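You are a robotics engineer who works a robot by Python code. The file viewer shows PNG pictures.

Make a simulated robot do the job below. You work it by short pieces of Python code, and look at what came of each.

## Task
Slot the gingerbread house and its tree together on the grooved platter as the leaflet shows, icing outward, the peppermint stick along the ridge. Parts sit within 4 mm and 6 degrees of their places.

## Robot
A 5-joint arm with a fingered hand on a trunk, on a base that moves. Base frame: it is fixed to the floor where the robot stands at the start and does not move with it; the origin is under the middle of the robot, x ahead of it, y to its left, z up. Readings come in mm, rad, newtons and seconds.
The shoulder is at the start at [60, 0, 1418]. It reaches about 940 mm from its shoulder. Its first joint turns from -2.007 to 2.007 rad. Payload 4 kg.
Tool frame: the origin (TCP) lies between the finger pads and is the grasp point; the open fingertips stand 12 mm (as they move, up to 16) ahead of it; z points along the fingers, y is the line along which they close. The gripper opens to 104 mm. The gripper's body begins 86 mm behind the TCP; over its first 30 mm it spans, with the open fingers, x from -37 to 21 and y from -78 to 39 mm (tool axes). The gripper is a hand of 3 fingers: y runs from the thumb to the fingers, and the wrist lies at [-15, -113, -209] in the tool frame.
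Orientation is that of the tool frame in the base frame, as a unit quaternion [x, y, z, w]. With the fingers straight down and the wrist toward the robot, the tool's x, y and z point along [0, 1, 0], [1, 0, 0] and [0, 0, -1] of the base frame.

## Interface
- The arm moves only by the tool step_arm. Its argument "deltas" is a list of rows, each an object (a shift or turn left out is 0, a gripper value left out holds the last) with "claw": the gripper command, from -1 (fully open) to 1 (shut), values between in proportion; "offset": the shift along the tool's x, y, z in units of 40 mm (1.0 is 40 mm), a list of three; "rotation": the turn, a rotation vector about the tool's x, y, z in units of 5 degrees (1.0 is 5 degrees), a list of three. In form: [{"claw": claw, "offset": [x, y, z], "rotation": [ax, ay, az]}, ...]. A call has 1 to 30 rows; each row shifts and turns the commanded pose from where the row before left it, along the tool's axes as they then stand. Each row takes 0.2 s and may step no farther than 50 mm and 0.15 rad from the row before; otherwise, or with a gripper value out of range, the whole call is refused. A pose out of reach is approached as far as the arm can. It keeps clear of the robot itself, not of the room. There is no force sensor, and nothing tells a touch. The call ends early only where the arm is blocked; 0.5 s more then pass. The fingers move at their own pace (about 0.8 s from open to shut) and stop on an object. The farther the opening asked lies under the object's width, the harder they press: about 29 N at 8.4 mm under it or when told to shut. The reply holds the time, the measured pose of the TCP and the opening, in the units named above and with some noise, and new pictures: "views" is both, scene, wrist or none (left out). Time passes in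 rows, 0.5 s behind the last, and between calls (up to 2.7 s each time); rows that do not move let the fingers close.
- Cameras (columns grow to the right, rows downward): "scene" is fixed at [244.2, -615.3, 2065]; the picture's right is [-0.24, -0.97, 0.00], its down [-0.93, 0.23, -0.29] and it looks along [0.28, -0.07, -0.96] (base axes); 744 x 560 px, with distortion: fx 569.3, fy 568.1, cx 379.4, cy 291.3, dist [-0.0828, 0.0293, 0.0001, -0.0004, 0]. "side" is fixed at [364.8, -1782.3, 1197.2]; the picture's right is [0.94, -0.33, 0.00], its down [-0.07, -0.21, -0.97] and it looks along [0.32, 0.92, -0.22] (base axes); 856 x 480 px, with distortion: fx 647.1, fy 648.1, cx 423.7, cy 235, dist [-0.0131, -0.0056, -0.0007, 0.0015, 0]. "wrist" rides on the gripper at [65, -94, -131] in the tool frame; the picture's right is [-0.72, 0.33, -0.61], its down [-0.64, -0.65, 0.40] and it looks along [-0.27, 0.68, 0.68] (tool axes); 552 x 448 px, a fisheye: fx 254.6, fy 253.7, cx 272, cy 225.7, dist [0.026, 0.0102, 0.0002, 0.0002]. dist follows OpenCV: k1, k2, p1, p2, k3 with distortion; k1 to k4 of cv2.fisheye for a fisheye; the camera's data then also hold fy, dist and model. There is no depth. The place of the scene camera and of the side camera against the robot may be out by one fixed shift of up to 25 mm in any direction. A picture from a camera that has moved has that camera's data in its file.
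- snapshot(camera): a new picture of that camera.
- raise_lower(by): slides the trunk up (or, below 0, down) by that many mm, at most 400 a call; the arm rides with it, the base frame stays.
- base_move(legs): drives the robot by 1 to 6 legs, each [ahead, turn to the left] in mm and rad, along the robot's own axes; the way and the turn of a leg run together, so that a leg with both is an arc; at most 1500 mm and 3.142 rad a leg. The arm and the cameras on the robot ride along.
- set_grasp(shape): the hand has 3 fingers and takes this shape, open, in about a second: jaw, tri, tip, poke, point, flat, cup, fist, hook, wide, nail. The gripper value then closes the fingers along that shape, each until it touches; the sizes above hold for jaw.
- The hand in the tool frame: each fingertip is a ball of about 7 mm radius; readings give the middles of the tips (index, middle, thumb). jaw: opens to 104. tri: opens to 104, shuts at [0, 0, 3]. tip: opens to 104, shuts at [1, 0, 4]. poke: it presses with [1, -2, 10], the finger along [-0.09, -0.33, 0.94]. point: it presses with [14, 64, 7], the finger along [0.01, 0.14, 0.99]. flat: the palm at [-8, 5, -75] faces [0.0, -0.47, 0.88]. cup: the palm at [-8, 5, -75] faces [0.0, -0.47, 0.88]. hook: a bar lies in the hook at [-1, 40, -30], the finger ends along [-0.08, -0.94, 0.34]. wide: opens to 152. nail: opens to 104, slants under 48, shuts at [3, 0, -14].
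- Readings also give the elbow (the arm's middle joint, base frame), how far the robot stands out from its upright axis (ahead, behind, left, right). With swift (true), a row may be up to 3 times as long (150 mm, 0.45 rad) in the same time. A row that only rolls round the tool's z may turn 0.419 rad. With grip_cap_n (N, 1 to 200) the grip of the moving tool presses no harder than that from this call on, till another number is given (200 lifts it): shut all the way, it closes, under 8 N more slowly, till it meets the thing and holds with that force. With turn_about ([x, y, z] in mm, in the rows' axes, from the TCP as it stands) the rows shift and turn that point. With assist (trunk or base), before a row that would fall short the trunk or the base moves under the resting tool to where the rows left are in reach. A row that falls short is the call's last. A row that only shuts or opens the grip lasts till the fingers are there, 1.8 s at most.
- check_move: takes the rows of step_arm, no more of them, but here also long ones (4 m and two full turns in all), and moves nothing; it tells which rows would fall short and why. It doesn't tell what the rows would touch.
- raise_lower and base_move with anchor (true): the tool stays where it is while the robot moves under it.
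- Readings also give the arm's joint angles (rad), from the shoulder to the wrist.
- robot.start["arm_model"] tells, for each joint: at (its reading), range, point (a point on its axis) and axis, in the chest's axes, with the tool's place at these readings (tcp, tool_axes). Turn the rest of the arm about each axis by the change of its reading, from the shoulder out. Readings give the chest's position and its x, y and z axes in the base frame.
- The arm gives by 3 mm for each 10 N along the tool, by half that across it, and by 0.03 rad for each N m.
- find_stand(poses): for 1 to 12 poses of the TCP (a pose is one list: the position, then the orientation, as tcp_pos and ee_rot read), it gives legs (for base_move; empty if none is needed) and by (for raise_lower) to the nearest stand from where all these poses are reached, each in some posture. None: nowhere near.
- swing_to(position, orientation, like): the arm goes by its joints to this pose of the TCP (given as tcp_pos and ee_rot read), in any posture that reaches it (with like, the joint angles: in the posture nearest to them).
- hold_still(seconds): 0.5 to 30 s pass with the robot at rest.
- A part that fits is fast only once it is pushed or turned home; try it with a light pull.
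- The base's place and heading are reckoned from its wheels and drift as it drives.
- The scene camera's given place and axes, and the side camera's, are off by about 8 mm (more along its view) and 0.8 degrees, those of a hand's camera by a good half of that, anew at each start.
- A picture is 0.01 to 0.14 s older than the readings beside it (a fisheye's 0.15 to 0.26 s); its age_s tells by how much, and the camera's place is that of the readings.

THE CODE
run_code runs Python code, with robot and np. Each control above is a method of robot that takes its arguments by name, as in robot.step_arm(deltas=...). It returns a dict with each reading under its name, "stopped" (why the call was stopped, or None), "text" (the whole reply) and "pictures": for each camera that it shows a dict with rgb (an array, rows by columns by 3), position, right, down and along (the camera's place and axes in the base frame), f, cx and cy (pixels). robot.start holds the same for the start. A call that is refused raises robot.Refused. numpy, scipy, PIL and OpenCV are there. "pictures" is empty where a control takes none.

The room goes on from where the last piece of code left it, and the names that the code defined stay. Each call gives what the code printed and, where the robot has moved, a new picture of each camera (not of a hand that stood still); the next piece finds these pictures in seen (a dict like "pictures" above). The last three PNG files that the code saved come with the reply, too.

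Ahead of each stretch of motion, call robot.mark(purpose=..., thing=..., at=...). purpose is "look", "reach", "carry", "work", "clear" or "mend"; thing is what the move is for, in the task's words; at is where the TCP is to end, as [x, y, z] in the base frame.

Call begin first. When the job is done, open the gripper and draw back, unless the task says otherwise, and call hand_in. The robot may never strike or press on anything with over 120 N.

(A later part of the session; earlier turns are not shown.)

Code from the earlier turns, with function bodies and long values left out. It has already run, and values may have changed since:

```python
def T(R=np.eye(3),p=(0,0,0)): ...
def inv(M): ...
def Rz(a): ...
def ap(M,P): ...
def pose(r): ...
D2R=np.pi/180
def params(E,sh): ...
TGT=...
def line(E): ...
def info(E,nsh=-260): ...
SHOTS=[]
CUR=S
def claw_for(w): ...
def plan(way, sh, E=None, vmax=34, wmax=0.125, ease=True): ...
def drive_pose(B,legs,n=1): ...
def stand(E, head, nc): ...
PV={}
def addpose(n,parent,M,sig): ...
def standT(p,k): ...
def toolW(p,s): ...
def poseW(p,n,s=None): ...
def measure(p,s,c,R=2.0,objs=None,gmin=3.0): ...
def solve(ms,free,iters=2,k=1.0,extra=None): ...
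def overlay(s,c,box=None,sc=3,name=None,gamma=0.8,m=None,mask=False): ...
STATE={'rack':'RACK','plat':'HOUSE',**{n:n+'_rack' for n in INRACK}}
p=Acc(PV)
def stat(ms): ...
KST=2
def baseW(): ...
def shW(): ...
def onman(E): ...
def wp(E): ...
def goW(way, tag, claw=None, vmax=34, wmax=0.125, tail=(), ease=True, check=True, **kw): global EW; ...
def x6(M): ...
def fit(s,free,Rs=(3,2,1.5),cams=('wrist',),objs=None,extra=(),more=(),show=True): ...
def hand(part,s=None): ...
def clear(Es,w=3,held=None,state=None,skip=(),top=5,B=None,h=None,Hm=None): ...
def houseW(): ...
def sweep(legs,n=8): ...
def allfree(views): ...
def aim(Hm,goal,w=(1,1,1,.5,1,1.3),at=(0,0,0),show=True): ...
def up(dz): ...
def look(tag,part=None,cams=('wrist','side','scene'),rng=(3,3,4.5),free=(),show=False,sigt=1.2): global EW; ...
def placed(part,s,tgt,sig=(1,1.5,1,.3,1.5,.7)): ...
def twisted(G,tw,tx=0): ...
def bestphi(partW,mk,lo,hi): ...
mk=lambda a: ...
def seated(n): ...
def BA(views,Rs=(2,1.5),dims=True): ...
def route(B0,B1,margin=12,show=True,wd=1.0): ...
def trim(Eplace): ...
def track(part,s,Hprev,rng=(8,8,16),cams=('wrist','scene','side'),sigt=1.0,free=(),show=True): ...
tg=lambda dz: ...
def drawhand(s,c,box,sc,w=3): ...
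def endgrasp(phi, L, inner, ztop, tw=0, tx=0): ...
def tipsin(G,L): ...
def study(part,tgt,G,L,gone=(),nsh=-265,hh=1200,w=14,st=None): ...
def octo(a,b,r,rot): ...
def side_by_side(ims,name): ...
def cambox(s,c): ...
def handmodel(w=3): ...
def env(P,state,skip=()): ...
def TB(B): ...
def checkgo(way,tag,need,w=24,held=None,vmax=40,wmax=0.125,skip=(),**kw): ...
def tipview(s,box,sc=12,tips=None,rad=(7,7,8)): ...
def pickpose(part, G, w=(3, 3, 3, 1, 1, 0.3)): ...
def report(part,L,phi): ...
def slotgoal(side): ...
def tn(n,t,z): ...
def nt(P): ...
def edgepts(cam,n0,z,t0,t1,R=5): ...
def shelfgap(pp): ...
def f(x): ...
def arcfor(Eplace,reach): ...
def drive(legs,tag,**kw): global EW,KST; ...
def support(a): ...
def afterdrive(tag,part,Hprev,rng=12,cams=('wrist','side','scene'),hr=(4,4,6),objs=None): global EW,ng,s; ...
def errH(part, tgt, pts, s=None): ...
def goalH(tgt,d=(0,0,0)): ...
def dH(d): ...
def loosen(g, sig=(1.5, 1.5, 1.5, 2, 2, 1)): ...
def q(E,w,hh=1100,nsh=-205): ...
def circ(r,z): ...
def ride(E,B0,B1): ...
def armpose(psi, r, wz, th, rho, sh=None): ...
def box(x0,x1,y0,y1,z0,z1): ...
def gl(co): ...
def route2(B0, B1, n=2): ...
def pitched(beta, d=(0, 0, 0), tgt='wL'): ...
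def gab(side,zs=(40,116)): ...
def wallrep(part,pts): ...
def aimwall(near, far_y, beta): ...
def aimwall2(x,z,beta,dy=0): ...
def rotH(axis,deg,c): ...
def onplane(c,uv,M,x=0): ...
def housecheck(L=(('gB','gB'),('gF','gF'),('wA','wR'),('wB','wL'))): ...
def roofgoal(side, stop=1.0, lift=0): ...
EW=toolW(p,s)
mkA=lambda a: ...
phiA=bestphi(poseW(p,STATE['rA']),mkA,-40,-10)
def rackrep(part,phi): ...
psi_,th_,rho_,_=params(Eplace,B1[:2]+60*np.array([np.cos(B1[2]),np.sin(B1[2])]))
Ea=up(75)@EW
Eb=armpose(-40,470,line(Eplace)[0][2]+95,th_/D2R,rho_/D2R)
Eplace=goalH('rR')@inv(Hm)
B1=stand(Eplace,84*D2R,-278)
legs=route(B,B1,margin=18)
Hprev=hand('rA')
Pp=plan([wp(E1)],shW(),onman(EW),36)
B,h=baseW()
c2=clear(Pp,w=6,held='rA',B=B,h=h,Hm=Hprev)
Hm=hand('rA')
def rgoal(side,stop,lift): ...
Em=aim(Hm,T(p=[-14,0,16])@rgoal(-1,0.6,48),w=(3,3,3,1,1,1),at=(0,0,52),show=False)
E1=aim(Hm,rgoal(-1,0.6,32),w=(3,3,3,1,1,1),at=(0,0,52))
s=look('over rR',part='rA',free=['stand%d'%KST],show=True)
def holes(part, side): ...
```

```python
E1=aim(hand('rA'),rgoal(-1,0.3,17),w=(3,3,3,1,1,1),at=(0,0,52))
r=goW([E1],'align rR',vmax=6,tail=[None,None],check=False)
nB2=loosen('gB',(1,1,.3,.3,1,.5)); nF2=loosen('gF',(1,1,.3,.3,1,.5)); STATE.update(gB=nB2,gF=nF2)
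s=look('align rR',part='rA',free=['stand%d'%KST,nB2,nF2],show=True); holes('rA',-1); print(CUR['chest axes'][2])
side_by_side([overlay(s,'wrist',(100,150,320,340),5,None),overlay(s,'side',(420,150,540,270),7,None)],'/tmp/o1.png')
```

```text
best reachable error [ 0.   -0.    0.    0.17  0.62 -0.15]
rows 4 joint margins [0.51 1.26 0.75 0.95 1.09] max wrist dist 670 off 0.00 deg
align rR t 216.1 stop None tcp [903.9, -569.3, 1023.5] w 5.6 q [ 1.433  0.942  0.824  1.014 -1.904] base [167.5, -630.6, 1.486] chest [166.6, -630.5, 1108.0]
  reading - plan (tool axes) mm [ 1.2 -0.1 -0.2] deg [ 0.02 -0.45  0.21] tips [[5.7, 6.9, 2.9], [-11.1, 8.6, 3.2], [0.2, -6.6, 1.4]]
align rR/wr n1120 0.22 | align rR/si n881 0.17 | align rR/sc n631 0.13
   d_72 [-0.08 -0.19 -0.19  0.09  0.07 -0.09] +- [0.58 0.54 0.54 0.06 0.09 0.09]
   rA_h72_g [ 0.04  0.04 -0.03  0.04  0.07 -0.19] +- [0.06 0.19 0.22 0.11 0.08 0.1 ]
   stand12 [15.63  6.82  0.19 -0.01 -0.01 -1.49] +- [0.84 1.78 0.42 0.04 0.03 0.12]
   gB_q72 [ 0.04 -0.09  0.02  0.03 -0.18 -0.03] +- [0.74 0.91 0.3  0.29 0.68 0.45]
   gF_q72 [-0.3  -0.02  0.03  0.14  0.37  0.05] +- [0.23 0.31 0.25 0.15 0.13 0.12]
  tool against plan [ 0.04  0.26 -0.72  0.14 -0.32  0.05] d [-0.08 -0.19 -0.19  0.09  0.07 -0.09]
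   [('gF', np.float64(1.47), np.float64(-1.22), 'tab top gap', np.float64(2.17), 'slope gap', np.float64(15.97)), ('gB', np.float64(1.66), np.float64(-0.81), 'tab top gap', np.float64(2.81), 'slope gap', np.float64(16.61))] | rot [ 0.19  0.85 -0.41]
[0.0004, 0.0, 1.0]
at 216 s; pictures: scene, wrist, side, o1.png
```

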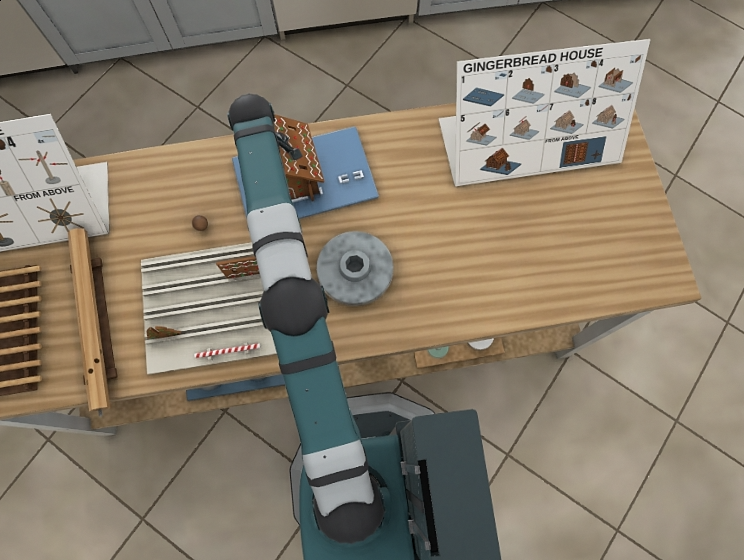

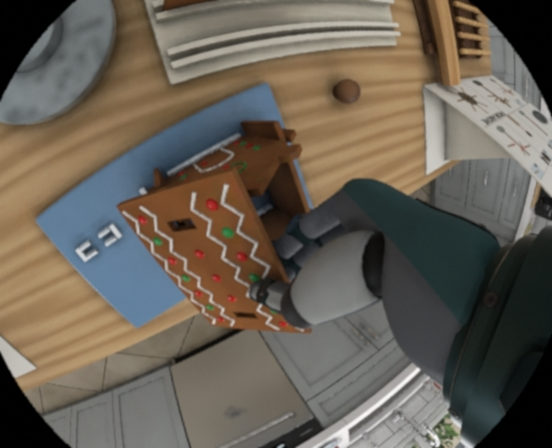

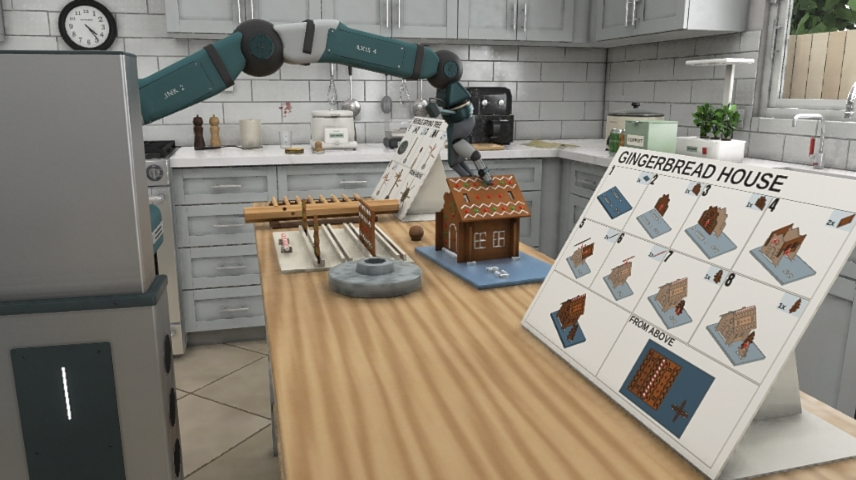

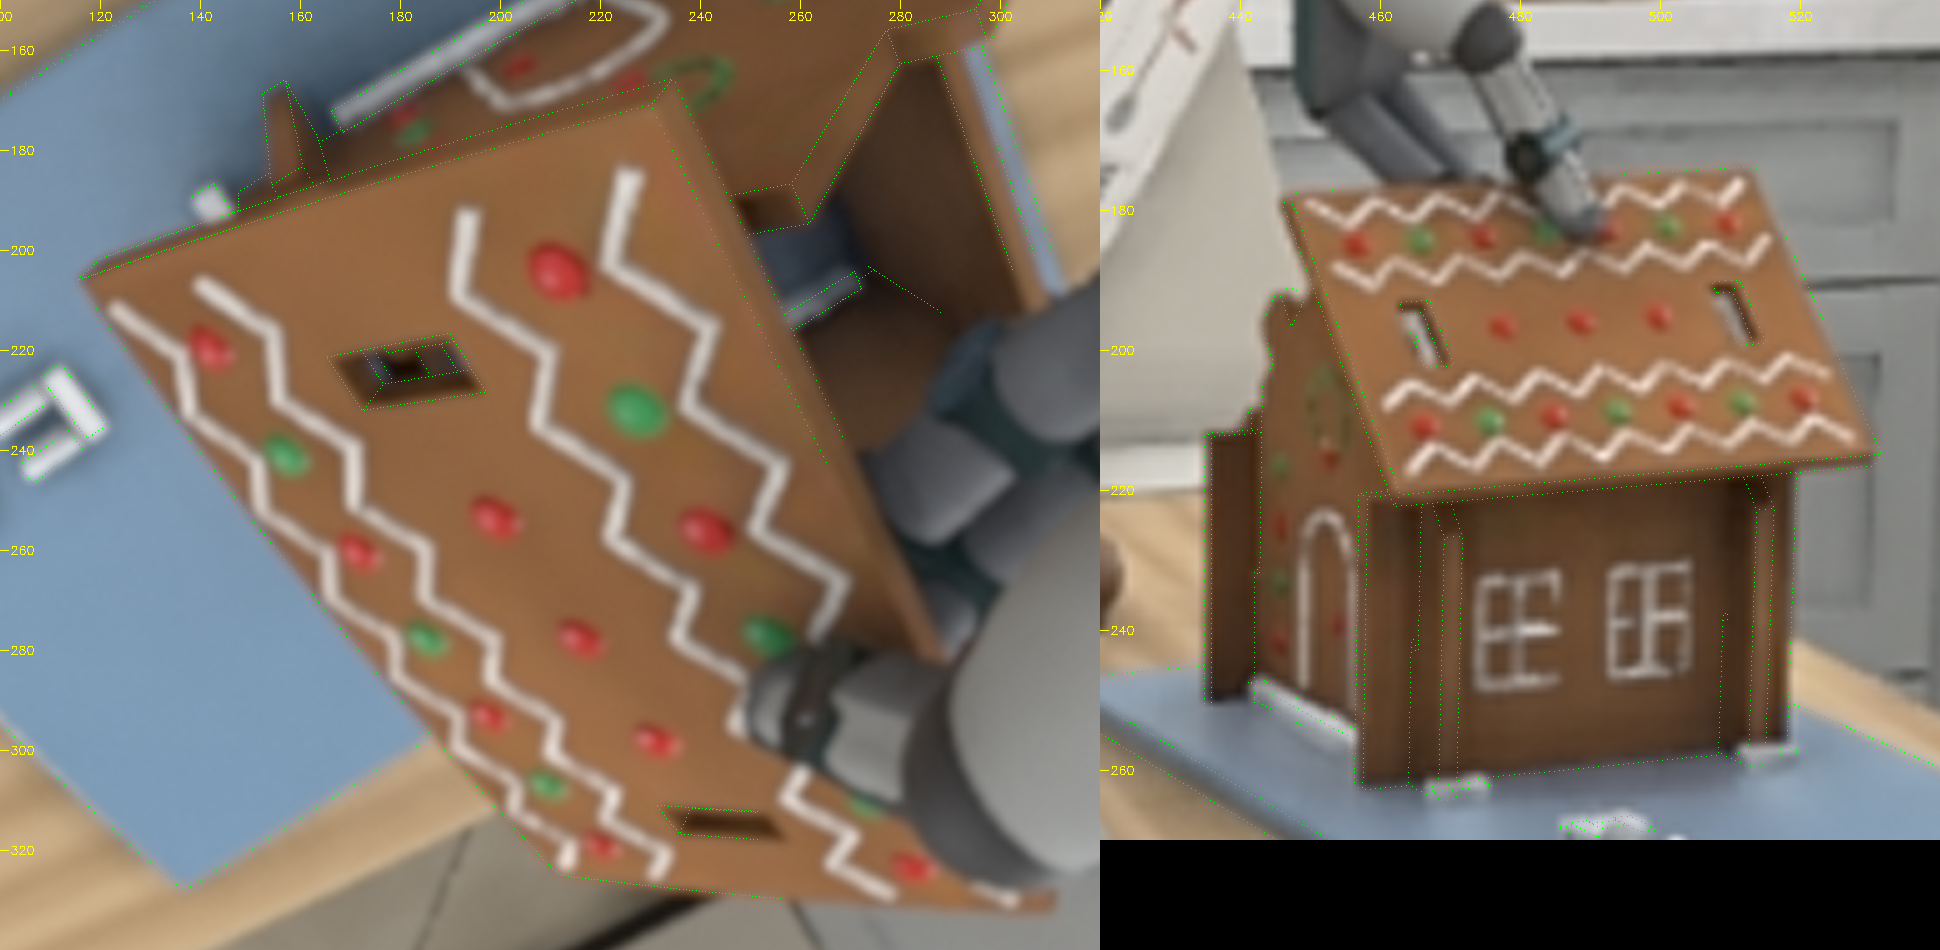

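```python
def solo(s,part,cams,sig=(2,2,2,.3,.3,.3)):
    # the held part's pose in the world from the given fixed cameras alone, against the present estimate (house axes)
    M=poseW(p,s['state'][part],s); n='%s_solo%d%s'%(part,s['id'],cams[0]); C=M@T(p=[0,0,52]); Cw=T(houseW()[:3,:3],C[:3,3])
    addpose(n+'_c','W',Cw,sig); addpose(n,n+'_c',inv(Cw)@M,1e-4); o_=s['state'][part]; s['state'][part]=n
    for R in (2,1.5): ms=[measure(p,s,c_,R,[part]) for c_ in cams]; sd=solve(ms,[n+'_c'],1,extra=[])
    s['state'][part]=o_; print(' ',s['tag'],cams,PV[n+'_c'].round(2),'+-',sd[n+'_c'].round(2),stat(ms))
for k_ in (71,72):
    solo(SHOTS[k_],'rA',('side',)); solo(SHOTS[k_],'rA',('side','scene'))
for objs in (['gF','gB','wA','wB','plat'],['rack','tA','tB','rB'],None):
    x0=PV['stand12'].copy(); d0=PV['d_72'].copy(); fit(s,['stand12'],Rs=(2,1.5),objs=objs,show=False); print(objs,toolW(p,s)[:3,3].round(2)); PV['stand12'][:]=x0; PV['d_72'][:]=d0
print(toolW(p,s)[:3,3].round(2))
s71=SHOTS[71]; x0=PV['stand12'].copy(); fit(s71,['stand12'],Rs=(3,2,1.5),show=True); print(toolW(p,s71)[:3,3].round(2)); PV['stand12'][:]=x0
```

```text
over rR ('side',) [-0.6   1.37 -0.21 -0.26  0.04  0.16] +- [0.92 1.61 0.4  0.26 0.2  0.25] over rR/si n69 0.66
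  over rR ('side', 'scene') [-1.15  0.4  -0.05 -0.3   0.02  0.13] +- [0.4  0.57 0.3  0.25 0.19 0.24] over rR/si n68 0.66 | over rR/sc n11 0.22
  align rR ('side',) [-0.34  1.33 -0.1  -0.1   0.13  0.28] +- [0.92 1.63 0.42 0.27 0.2  0.25] align rR/si n61 0.59
  align rR ('side', 'scene') [-0.89  0.36  0.02 -0.11  0.13  0.24] +- [0.41 0.6  0.34 0.26 0.19 0.25] align rR/si n60 0.58 | align rR/sc n11 0.38
['gF', 'gB', 'wA', 'wB', 'plat'] [ 921.37 -580.38 1024.09]
['rack', 'tA', 'tB', 'rB'] [ 920.8  -580.74 1023.95]
None [ 921.38 -580.51 1024.36]
[ 921.36 -580.41 1024.31]
over rR/wr n1097 0.25
   d_71 [-0.11 -0.28 -0.28 -0.09  0.18 -0.13] +- [0.59 0.54 0.54 0.06 0.09 0.09]
   stand12 [13.32  4.21  0.29  0.    0.   -1.34] +- [0.84 1.78 0.42 0.04 0.03 0.12]
[ 919.11 -591.62 1033.38]
at 216 s; pictures: none, as the robot has not moved
```

```python
def dR(part,d): return T(p=poseW(p,STATE[part],SHOTS[-1])[:3,:3]@np.array(d,float))   # shift in the part's own axes
E1=dR('rA',[0.8,1.2,-1.1])@EW; E2=dR('rA',[8.5,1.2,-1.3])@EW
r=goW([E1,E2],'enter rR',vmax=3,tail=[None,None],check=False)
s=look('enter rR',part='rA',free=['stand%d'%KST,nB2,nF2],show=True); holes('rA',-1); print(CUR['chest axes'][2]); report('rA',75.7,phiA)
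side_by_side([overlay(s,'wrist',(100,150,320,340),5,None),overlay(s,'side',(420,150,540,270),7,None)],'/tmp/o1.png')
```

```text
rows 5 joint margins [0.52 1.25 0.8  1.   1.1 ] max wrist dist 665 off 0.00 deg
enter rR t 217.7 stop None tcp [904.2, -564.7, 1017.4] w 4.9 q [ 1.428  0.946  0.838  0.997 -1.899] base [167.5, -630.6, 1.486] chest [166.4, -630.5, 1108.0]
  reading - plan (tool axes) mm [-0.7 -1.3  1. ] deg [ 0.05 -0.15 -0.03] tips [[5.7, 6.9, 2.9], [-12.3, 8.0, 3.0], [1.1, -5.2, 0.9]]
enter rR/wr n1103 0.22 | enter rR/si n887 0.18 | enter rR/sc n619 0.13
   d_73 [-0.05 -0.12 -0.13 -0.04  0.19 -0.14] +- [0.58 0.54 0.54 0.06 0.09 0.09]
   rA_h73_g [ 0.55 -0.1  -0.33  0.9  -0.51  3.28] +- [0.07 0.21 0.22 0.12 0.09 0.1 ]
   stand12 [14.83  7.81  0.13 -0.    0.01 -1.52] +- [0.83 1.78 0.42 0.04 0.03 0.12]
   gB_q72 [ 0.36  0.42  0.13 -0.06 -0.64 -0.26] +- [0.68 0.58 0.28 0.26 0.4  0.42]
   gF_q72 [-0.3  -0.19  0.16  0.2   0.19  0.18] +- [0.32 0.31 0.25 0.15 0.17 0.11]
  tool against plan [-0.6  -0.87  1.01  0.02  0.12 -0.18] d [-0.05 -0.12 -0.13 -0.04  0.19 -0.14]
   [('gF', np.float64(0.4), np.float64(0.68), 'tab top gap', np.float64(-10.0), 'slope gap', np.float64(3.77)), ('gB', np.float64(0.01), np.float64(0.58), 'tab top gap', np.float64(-3.98), 'slope gap', np.float64(9.8))] | rot [-0.08  0.05 -3.46]
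[0.0002, 0.0, 1.0]
  tips from end [71.3 55.3 67.2] z [84.8 92.9 87.8] across [ 5.6  7.3 -6.5] | in hand [ 5.68 -1.85  1.96]
at 218 s; pictures: scene, wrist, side, o1.png
```

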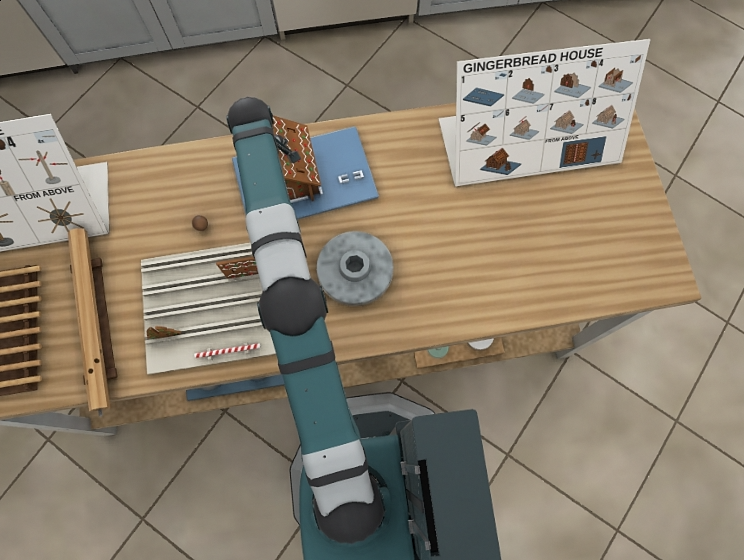

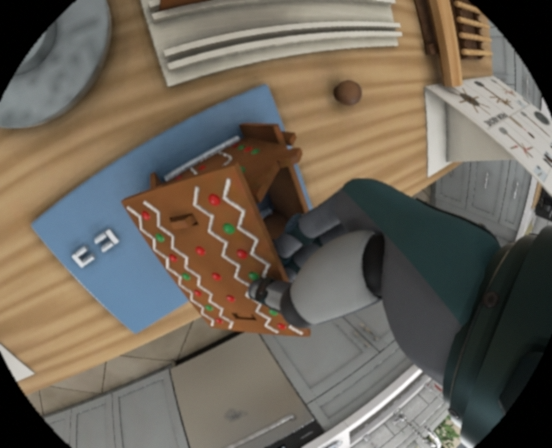

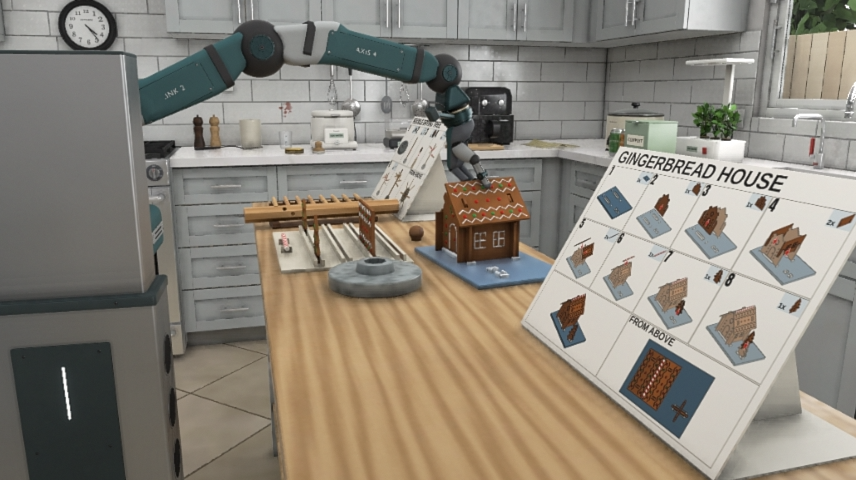

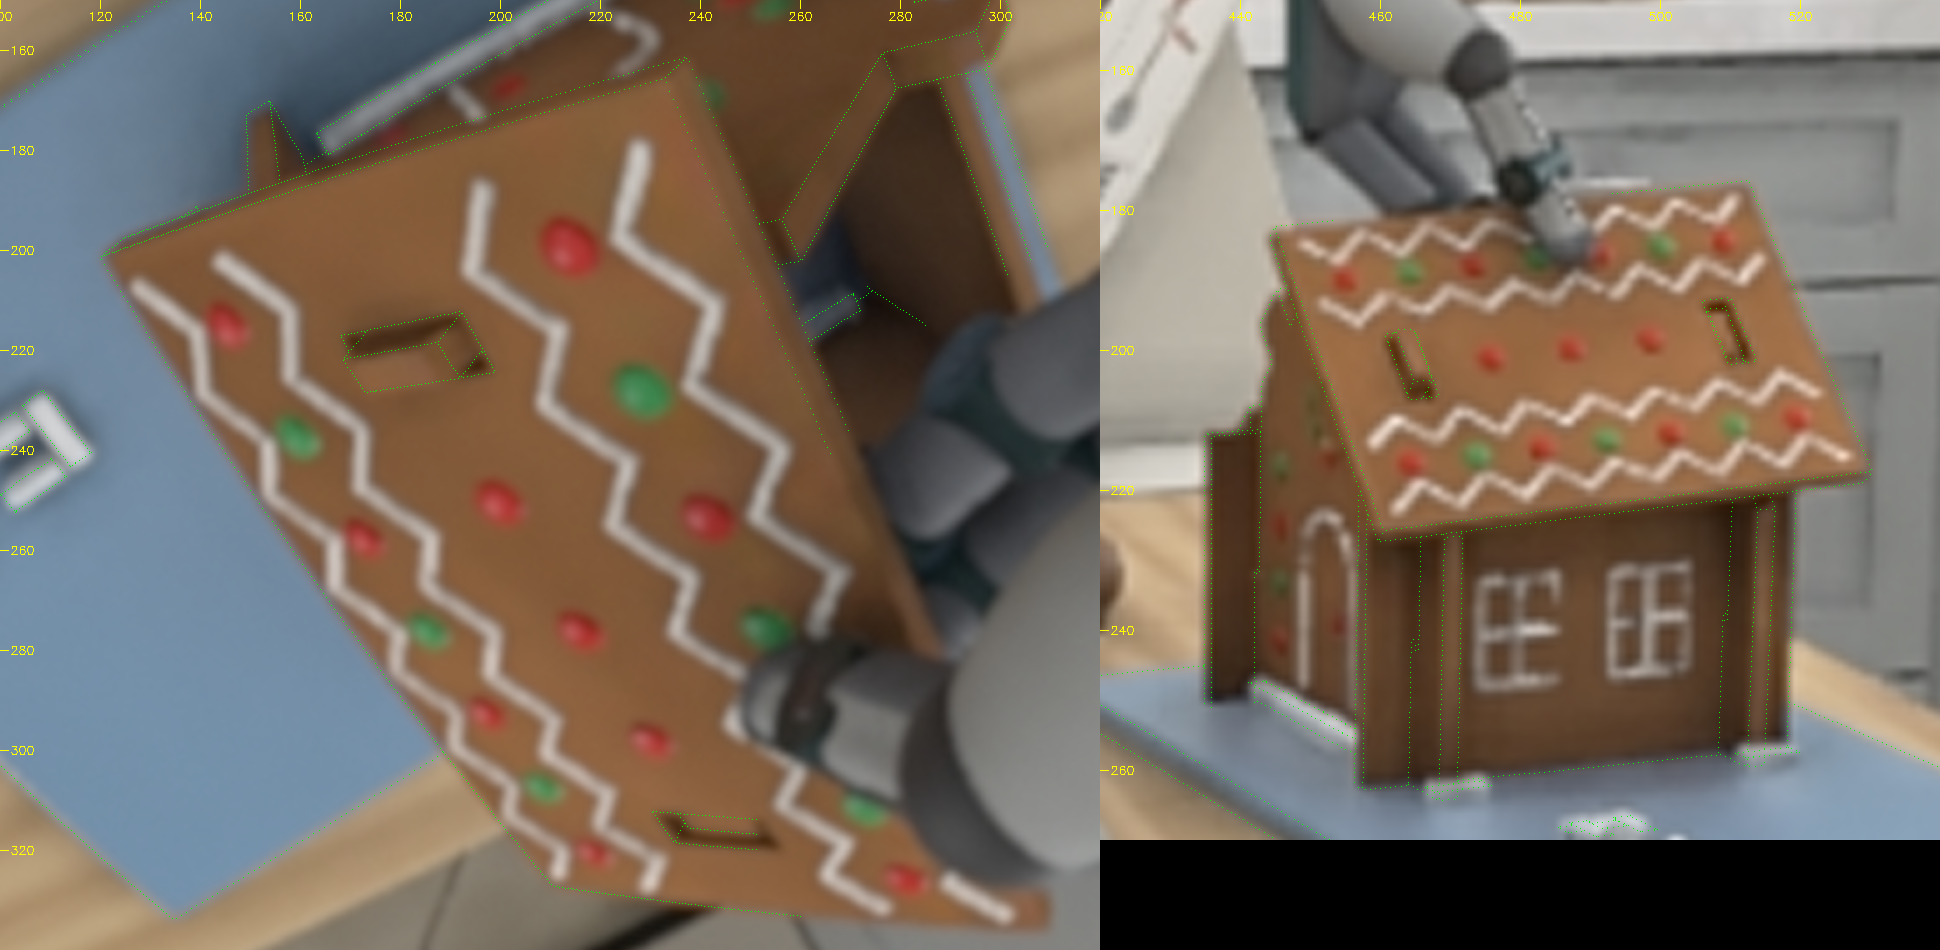

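```python
E1=aim(hand('rA'),rgoal(-1,1.2,0.8),w=(3,3,3,1,.6,1),at=(0,0,52))
r=goW([E1],'seat rR',vmax=2.5,wmax=0.016,tail=[None,None],check=False)
s=look('seat rR',part='rA',free=['stand%d'%KST,nB2,nF2],show=True); holes('rA',-1); print(CUR['chest axes'][2]); report('rA',75.7,phiA)
side_by_side([overlay(s,'wrist',(100,150,320,340),5,None),overlay(s,'side',(420,150,540,270),7,None)],'/tmp/o1.png')
```

```text
best reachable error [ 0.   -0.    0.    0.05  0.63 -0.05]
rows 5 joint margins [0.53 1.27 0.72 0.93 1.07] max wrist dist 672 off 0.00 deg
seat rR t 219.6 stop None tcp [902.6, -559.7, 1014.3] w 4.6 q [ 1.421  0.979  0.782  1.058 -1.93 ] base [167.5, -630.6, 1.486] chest [165.9, -630.6, 1108.0]
  reading - plan (tool axes) mm [-0.  -1.4 -2.2] deg [ 0.13 -0.24  0.48] tips [[11.8, 7.2, 3.0], [-12.3, 8.0, 3.0], [3.1, -6.9, 0.5]]
seat rR/wr n1135 0.19 | seat rR/si n900 0.19 | seat rR/sc n625 0.13
   d_74 [ 0.02  0.    0.01  0.03  0.32 -0.31] +- [0.59 0.54 0.54 0.06 0.09 0.09]
   rA_h74_g [ 1.53  0.4  -1.59  0.37  0.5  -0.91] +- [0.07 0.21 0.22 0.13 0.1  0.09]
   stand12 [14.44  4.68 -0.01 -0.02  0.04 -1.3 ] +- [0.84 1.77 0.42 0.04 0.03 0.12]
   gB_q72 [ 0.59  0.58  0.14 -0.03  0.42 -0.13] +- [0.67 0.55 0.28 0.25 0.33 0.42]
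   gF_q72 [-0.16 -0.48  0.16  0.17 -0.62  0.04] +- [0.32 0.33 0.27 0.17 0.17 0.11]
  tool against plan [-0.7  -0.29 -2.08  0.17  0.04  0.18] d [ 0.02  0.    0.01  0.03  0.32 -0.31]
   [('gF', np.float64(-0.62), np.float64(-2.28), 'tab top gap', np.float64(-12.14), 'slope gap', np.float64(1.65)), ('gB', np.float64(-0.5), np.float64(-1.5), 'tab top gap', np.float64(-13.11), 'slope gap', np.float64(0.68))] | rot [0.42 1.49 0.52]
[-0.0003, 0.0, 1.0]
  tips from end [74.5 53.1 67. ] z [81.3 92.3 86.3] across [ 5.7  6.9 -8.4] | in hand [ 6.05 -1.4   1.02]
at 220 s; pictures: scene, wrist, side, o1.png
```

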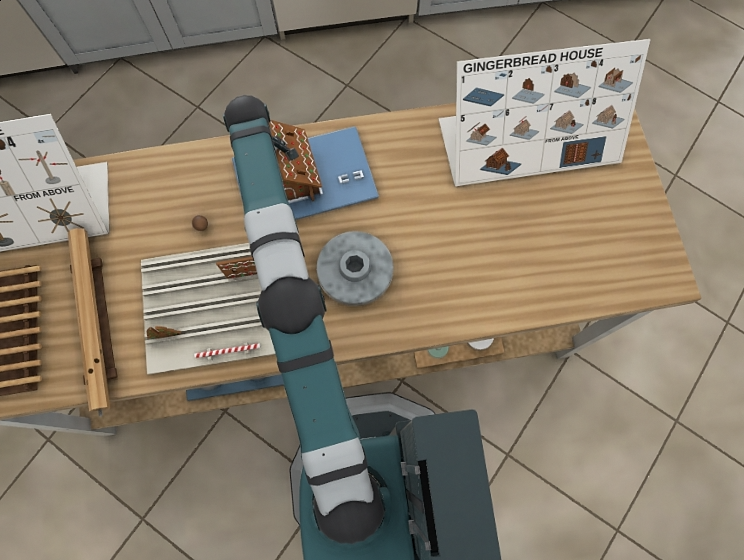

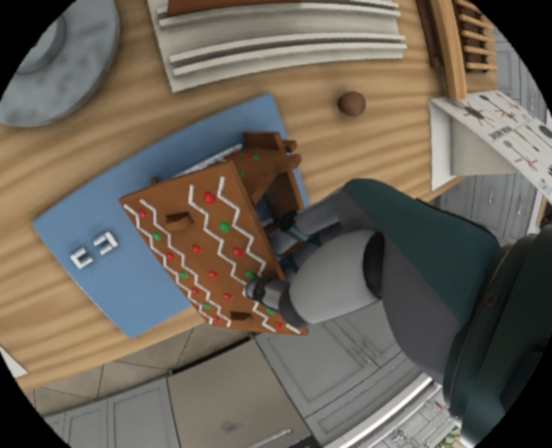

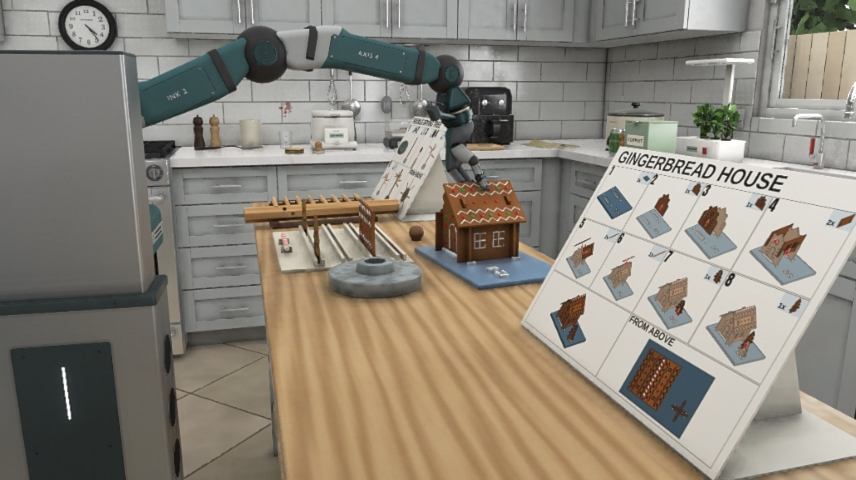

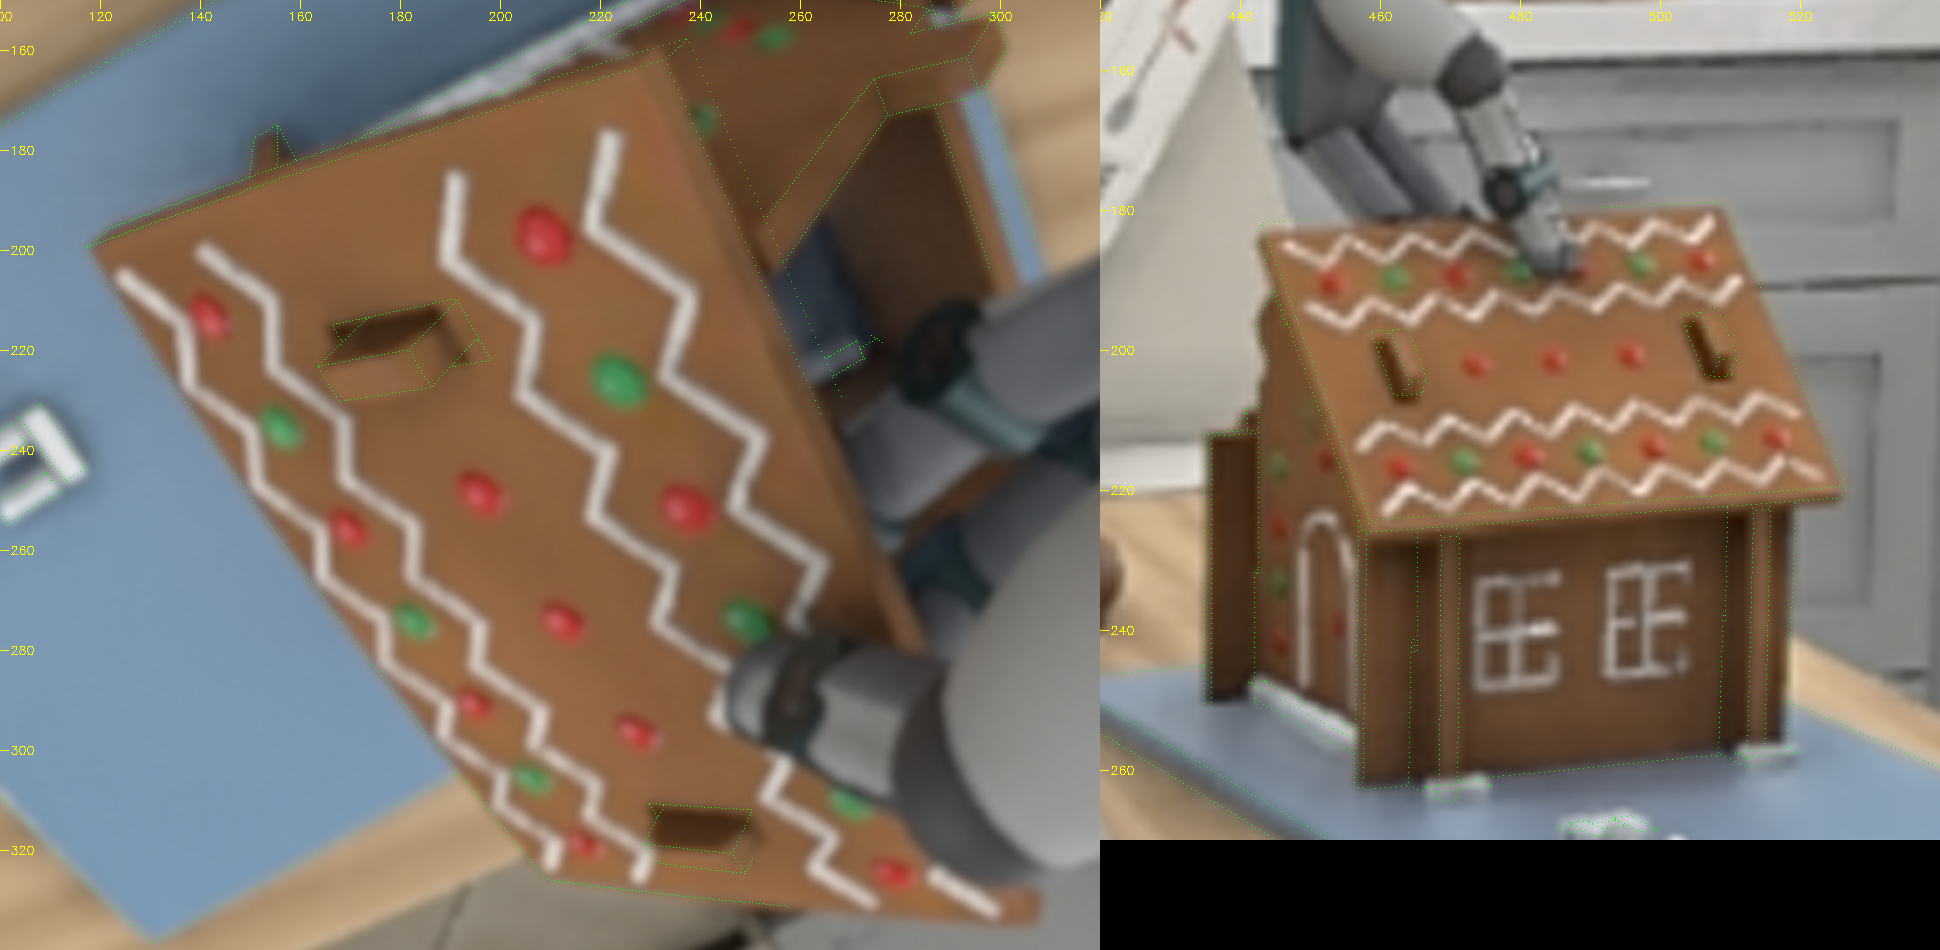

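```python
nRA='rA_p75'; addpose(nRA,'HOUSE',roofgoal(-1,1.5,0),(1.5,1.5,2,1.5,1.5,1.5)); STATE['rA']=nRA
Ea=EW@T(p=[0,1,-32]); Eb=up(22)@EW@T(p=[0,3,-60])
robot.mark(purpose='clear',thing='roof',at=[float(a) for a in (inv(standT(p,KST))@Eb)[:3,3]])
Pp=plan([wp(Ea),wp(Eb)],shW(),onman(EW),14); B,h=baseW(); clear(Pp,w=20,B=B,h=h)
r=goW([],'open rR',tail=[claw_for(6),claw_for(11),claw_for(17),claw_for(20),None])
r=goW([Ea,Eb],'back rR',vmax=14,tail=[None,None],check=False)
nB2=loosen('gB'); nF2=loosen('gF'); STATE.update(gB=nB2,gF=nF2); EW=standT(p,KST)@pose(CUR)
s=look('back rR',free=['stand%d'%KST,nRA,nB2,nF2],show=False); fit(s,['stand%d'%KST,nRA,nB2,nF2],cams=('wrist','side','scene')); EW=toolW(p,s)
holes('rA',-1); housecheck()
side_by_side([overlay(s,'wrist',(100,170,320,370),5,None),overlay(s,'side',(420,150,540,270),7,None)],'/tmp/o1.png')
```

```text
clear: index-rA 4.5@1, middle-rA 5.4@0, thumb-rA 7.3@0, middle-gB 22.9@0, index-gF 24.6@1
open rR t 221.3 stop None tcp [901.8, -560.4, 1011.5] w 20.7 q [ 1.421  0.983  0.778  1.061 -1.934] base [167.5, -630.6, 1.486] chest [166.4, -630.5, 1108.0]
  reading - plan (tool axes) mm [2.4 0.3 1.9] deg [ 0.04 -0.26  0.02] tips [[7.1, 16.0, 3.3], [-10.7, 16.4, 4.3], [0.3, -17.5, 2.8]]
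rows 7 joint margins [0.54 1.15 0.75 0.88 1.08] max wrist dist 670 off 0.00 deg
back rR t 223.2 stop None tcp [874.2, -525.4, 1073.1] w 20.7 q [ 1.37   0.836  0.869  1.122 -1.883] base [167.5, -630.6, 1.486] chest [166.3, -630.5, 1108.0]
  reading - plan (tool axes) mm [0.4 0.6 2.4] deg [-0.02 -0.25 -0.36] tips [[7.1, 16.0, 3.3], [-10.7, 16.4, 4.3], [0.3, -17.5, 2.8]]
  tool against plan [-0.06  0.17 -0.08  0.1   0.16 -0.14] d [-0.04 -0.13 -0.15  0.06  0.12 -0.13]
back rR/wr n1425 0.19 | back rR/si n900 0.17 | back rR/sc n598 0.14
   d_75 [-0.04 -0.14 -0.15  0.06  0.13 -0.13] +- [0.59 0.54 0.53 0.06 0.09 0.09]
   stand12 [14.17  7.72  0.14 -0.01  0.   -1.51] +- [0.88 1.73 0.42 0.04 0.03 0.12]
   rA_p75 [-1.18 -0.75  0.56  0.3   0.27  0.03] +- [0.36 0.26 0.19 0.14 0.21 0.12]
   gB_q75 [-0.51  0.06  0.75 -0.06 -0.47 -0.03] +- [0.74 1.18 0.75 0.59 0.47 0.52]
   gF_q75 [-0.11 -0.46  0.61 -0.38  0.88 -0.27] +- [0.32 0.58 0.46 0.3  0.18 0.16]
   [('gF', np.float64(-0.43), np.float64(1.39), 'tab top gap', np.float64(-13.23), 'slope gap', np.float64(0.57)), ('gB', np.float64(-0.26), np.float64(1.42), 'tab top gap', np.float64(-13.57), 'slope gap', np.float64(0.23))] | rot [0.1  0.27 0.23]
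gB [ 50.26   0.87   1.27  -0.08  -0.12 179.51]
gF [-49.9    0.77   1.08  -0.32   0.18  -0.49]
wA [ -0.46 -54.46   0.89  -0.05   0.49  89.04]
wB [  0.43  54.97  -0.84  -0.9   -0.67 -90.52]
at 223 s; pictures: scene, wrist, side, o1.png
```

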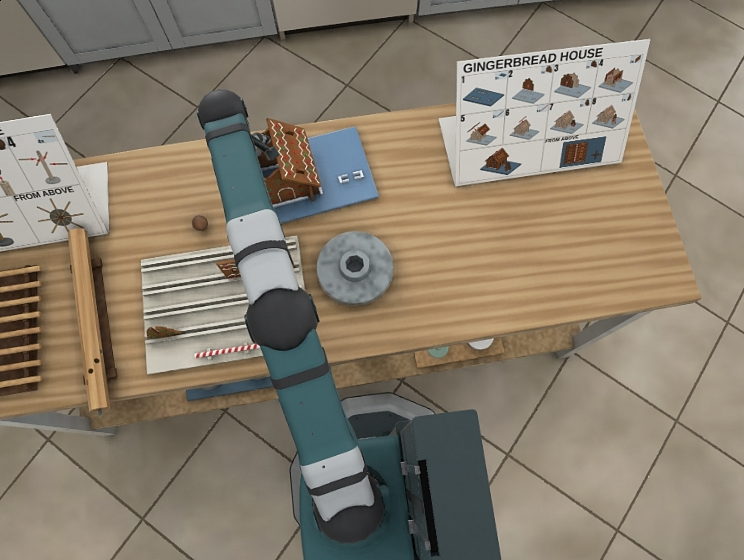

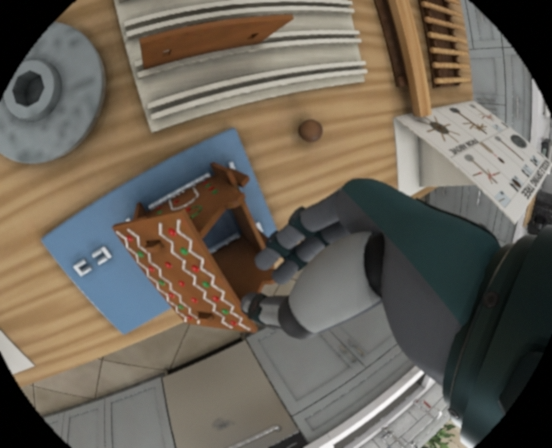

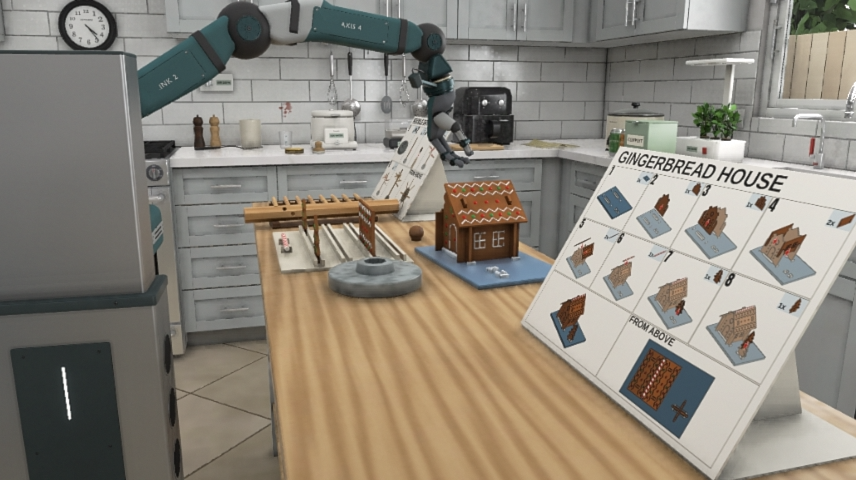

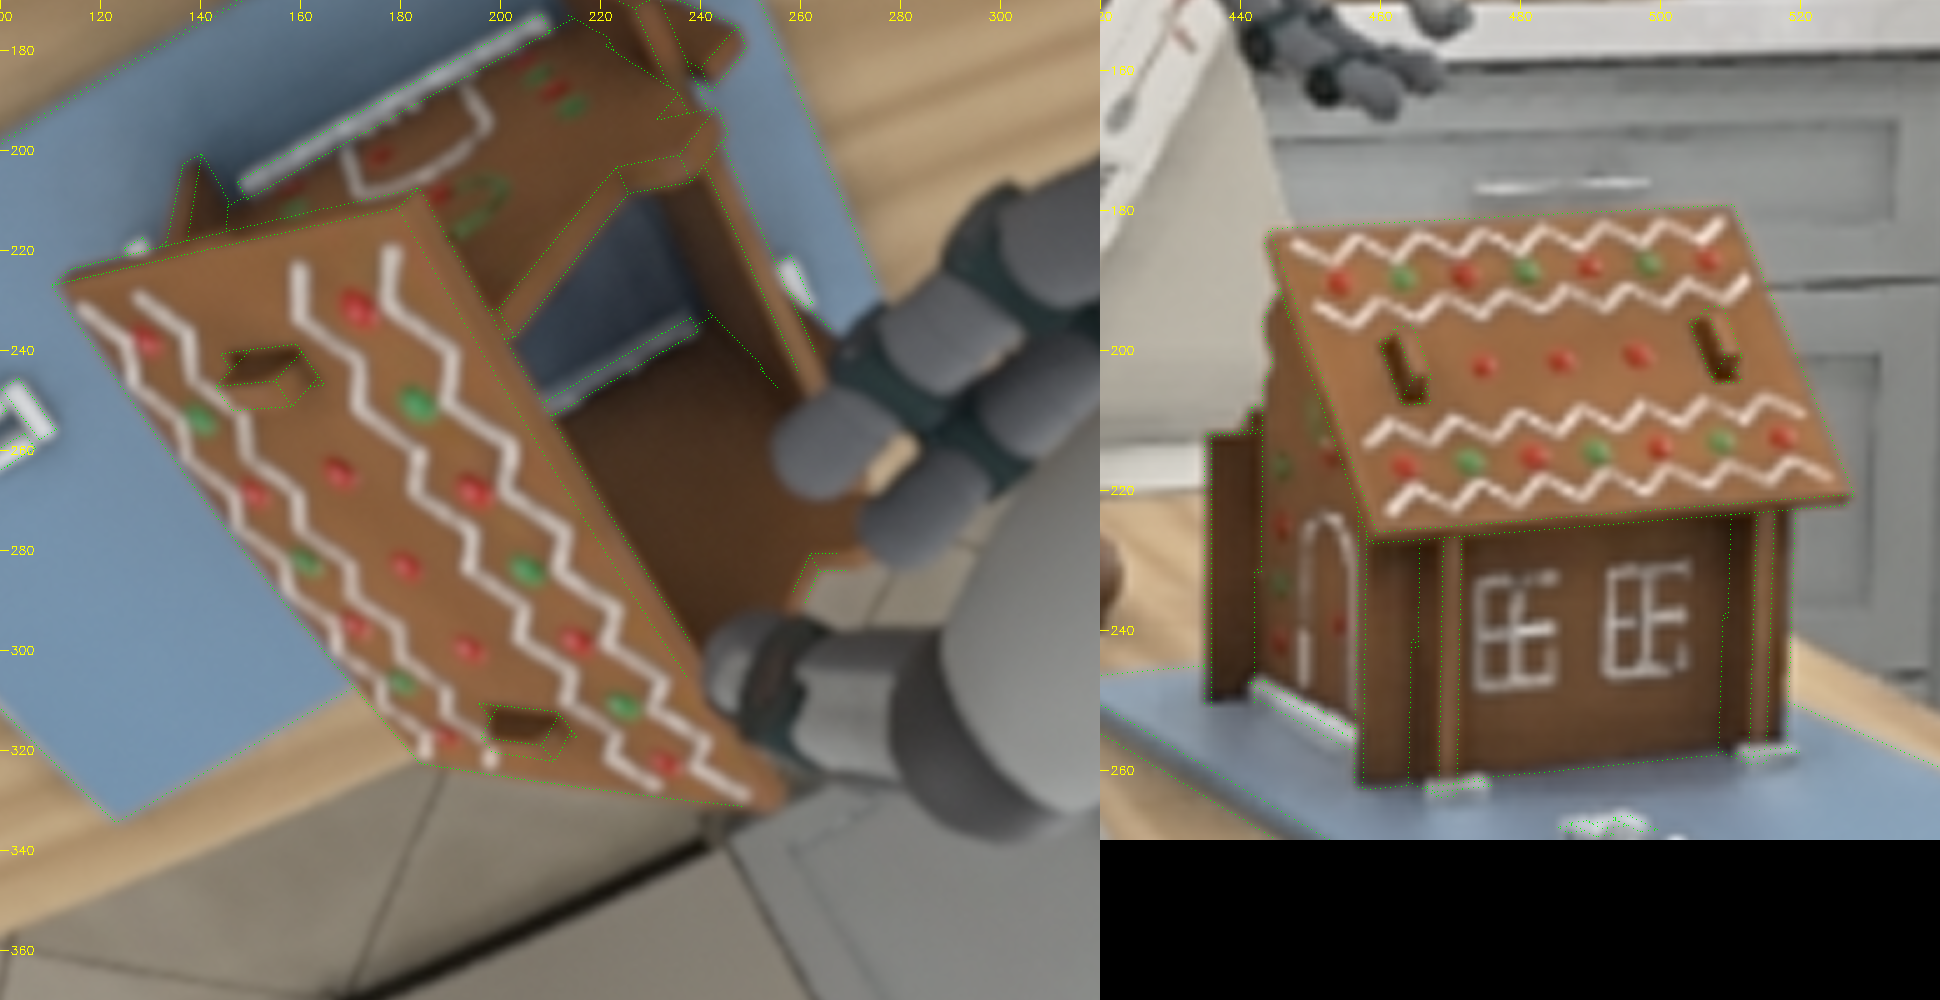

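```python
for g_ in ('gB','gF'): seated(STATE[g_]); 
print(x6(inv(houseW())@poseW(p,STATE['gF'])).round(2),x6(inv(houseW())@poseW(p,STATE['gB'])).round(2))
TGT['rL']=roofgoal(1,1.0)
for phi in (62,70,78,86):
    for zt in (62,75,92):
        G=endgrasp(phi,75.7,11,zt,-1.5,3); print(phi,zt,end=' '); study('rB','rL',G,75.7,nsh=-290,hh=1108,w=16)
```

```text
[-49.89   0.77   0.47   0.06   0.18  -0.49] [ 50.27   0.87   0.51  -0.08  -0.03 179.51]
62 62 rB rL from end [11.   3.   8.2] z [62. 47. 57.]
  pick  psi  42.3 th 112.0 roll   72.1 reach  563 wrist z 1011 shoulder  140 -1093  clear: middle-rack 26.0@0, middle-disc 35.0@0, palm-disc 35.5@0, thumb-rack 35.7@0
  place psi -12.4 th 136.0 roll  119.4 reach  480 wrist z 1137 shoulder  184  -405  clear: index-gF 5.2@0, thumb-gF 7.4@0, middle-gF 13.3@0, middle-wB 19.5@0
62 75 rB rL from end [11.   3.   8.2] z [75. 60. 70.]
  pick  psi  42.3 th 112.0 roll   72.1 reach  563 wrist z 1024 shoulder  140 -1093  clear: middle-rack 39.0@0, middle-disc 46.7@0, palm-disc 48.5@0, thumb-rack 48.6@0
  place psi -12.4 th 136.0 roll  119.4 reach  481 wrist z 1146 shoulder  184  -414  clear: index-gF 5.1@0, thumb-gF 9.2@0, index-rA 12.5@0, middle-gF 13.2@0
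62 92 rB rL from end [11.   3.   8.2] z [92. 77. 87.]
  pick  psi  42.3 th 112.0 roll   72.1 reach  563 wrist z 1041 shoulder  140 -1093  clear: middle-rack 55.9@0, middle-disc 62.2@0, palm-disc 65.5@0, thumb-rack 65.6@0
  place psi -12.4 th 136.0 roll  119.4 reach  482 wrist z 1158 shoulder  183  -426  clear: index-rA -1.9@0, index-gF 5.1@0, middle-gF 13.1@0, thumb-gF 14.9@0
70 62 rB rL from end [11.   5.2  8.9] z [62. 46. 57.]
  pick  psi  44.2 th 106.1 roll   77.9 reach  583 wrist z  983 shoulder  137 -1130  clear: palm-disc 19.4@0, ring-disc 23.1@0, middle-rack 25.0@0, middle-disc 28.0@0
  place psi -16.4 th 130.6 roll  121.8 reach  474 wrist z 1118 shoulder  187  -356  clear: index-gF 5.2@0, thumb-gF 6.8@0, middle-gF 11.1@0, middle-wB 18.2@0
70 75 rB rL from end [11.   5.2  8.9] z [75. 59. 70.]
  pick  psi  44.2 th 106.1 roll   77.9 reach  583 wrist z  996 shoulder  137 -1130  clear: palm-disc 32.4@0, ring-disc 35.3@0, middle-rack 38.0@0, middle-disc 40.5@0
  place psi -16.4 th 130.6 roll  121.8 reach  475 wrist z 1127 shoulder  187  -364  clear: index-gF 5.1@0, thumb-gF 8.5@0, middle-gF 11.0@0, index-rA 16.0@0
70 92 rB rL from end [11.   5.2  8.9] z [92. 76. 87.]
  pick  psi  44.2 th 106.1 roll   77.9 reach  583 wrist z 1013 shoulder  137 -1130  clear: palm-disc 49.4@0, ring-disc 51.7@0, middle-rack 54.9@0, middle-disc 56.5@0
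  place psi -16.4 th 130.6 roll  121.8 reach  477 wrist z 1139 shoulder  186  -376  clear: index-rA 0.4@0, index-gF 5.0@0, middle-gF 10.9@0, thumb-gF 14.5@0
78 62 rB rL from end [11.   7.5  9.6] z [62. 45. 57.]
  pick  psi  45.5 th 100.1 roll   83.3 reach  597 wrist z  955 shoulder  136 -1155  clear: palm-disc 3.0@0, ring-disc 5.8@0, wrist-disc 14.4@0, middle-disc 19.8@0
  place psi -20.5 th 125.4 roll  124.4 reach  475 wrist z 1098 shoulder  191  -304  clear: index-gF 5.2@0, thumb-gF 6.1@0, middle-gF 8.8@0, middle-wB 17.4@0
78 75 rB rL from end [11.   7.5  9.6] z [75. 58. 70.]
  pick  psi  45.5 th 100.1 roll   83.3 reach  597 wrist z  968 shoulder  136 -1155  clear: palm-disc 16.0@0, ring-disc 16.0@0, wrist-disc 27.3@0, middle-disc 32.6@0
  place psi -20.5 th 125.4 roll  124.4 reach  476 wrist z 1107 shoulder  190  -313  clear: index-gF 5.1@0, thumb-gF 7.8@0, middle-gF 8.8@0, index-rA 19.1@0
78 92 rB rL from end [11.   7.5  9.6] z [92. 75. 87.]
  pick  psi  45.5 th 100.1 roll   83.3 reach  597 wrist z  985 shoulder  136 -1155  clear: ring-disc 31.4@0, palm-disc 33.0@0, wrist-disc 44.2@0, middle-disc 49.4@0
  place psi -20.5 th 125.4 roll  124.4 reach  478 wrist z 1119 shoulder  189  -324  clear: index-rA 2.8@0, index-gF 5.0@0, middle-gF 8.7@0, thumb-gF 14.0@0
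86 62 rB rL from end [11.   9.8 10.4] z [62. 45. 56.]
  pick  psi  46.1 th  94.0 roll   88.5 reach  605 wrist z  926 shoulder  135 -1167  clear: palm-disc -14.1@0, wrist-disc -11.0@0, ring-disc -7.9@0, forearm-disc 0.2@0
  place psi -24.5 th 120.3 roll  127.4 reach  482 wrist z 1077 shoulder  194  -250  clear: index-gF 5.2@0, thumb-gF 5.3@0, middle-gF 6.5@0, middle-wB 17.0@0
86 75 rB rL from end [11.   9.8 10.4] z [75. 58. 69.]
  pick  psi  46.1 th  94.0 roll   88.5 reach  605 wrist z  939 shoulder  135 -1167  clear: ring-disc -1.2@0, palm-disc -1.2@0, wrist-disc 1.6@0, forearm-disc 10.2@0
  place psi -24.5 th 120.3 roll  127.4 reach  483 wrist z 1086 shoulder  194  -258  clear: index-gF 5.1@0, middle-gF 6.4@0, thumb-gF 7.1@0, index-rA 21.6@0
86 92 rB rL from end [11.   9.8 10.4] z [92. 75. 86.]
  pick  psi  46.1 th  94.0 roll   88.5 reach  605 wrist z  956 shoulder  135 -1167  clear: ring-disc 12.6@0, palm-disc 15.8@0, wrist-disc 18.4@0, forearm-disc 24.7@0
  place psi -24.5 th 120.3 roll  127.4 reach  485 wrist z 1098 shoulder  193  -270  clear: index-rA 4.8@0, index-gF 5.0@0, middle-gF 6.3@0, thumb-gF 13.6@0
at 223 s; pictures: none, as the robot has not moved
```

```python
GrB=endgrasp(68,75.7,10.6,66,-1.5,3); print(tipsin(GrB,75.7))
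Epick=poseW(p,'rB_rack')@GrB; B,h=baseW(); B1=stand(Epick,85*D2R,-300); print(B,B1,info(Epick,-300)); legs=route(B,B1,margin=15)
psi_,th_,rho_,_=params(Epick,B1[:2]+60*np.array([np.cos(B1[2]),np.sin(B1[2])]))
robot.mark(purpose='reach',thing='second roof',at=[float(a) for a in (inv(standT(p,KST))@Epick)[:3,3]])
Ea=armpose(11,600,1300,152,-80); Eb=armpose(38,520,1150,th_/D2R,rho_/D2R)
Pp=plan([wp(Ea),wp(Eb)],shW(),onman(EW),42,0.14); print(len(Pp)); c1=clear(Pp,w=22,B=B,h=h)
M0=inv(T(Rz(B[2]),[B[0],B[1],0]))@Eb; c2=clear([T(Rz(a),[x,y,0])@M0 for x,y,a in drive_pose(B,legs,10)],w=22)
```

```text
from end [10.6  4.2  8.3] z [66. 50. 61.]
[ 180.477 -622.515    1.461] [  123.368 -1190.795     1.484] psi  43.8 th 107.6 roll   76.5 reach  593 wrist z  994 shoulder  127 -1132
legs [[-288.0, 0.5], [-283.0, 0.8]] min shelf gap 26 headings 84..85
23
  clear: index-rA 53.1@0, index-gF 56.6@0, thumb-rA 57.5@0, middle-rA 60.5@0, thumb-gF 65.1@0
  clear: middle-rB 95.1@16, thumb-rB 104.3@11, index-rB 110.6@16, palm-rB 118.7@12, middle-rA 119.1@15
at 223 s; pictures: none, as the robot has not moved
```

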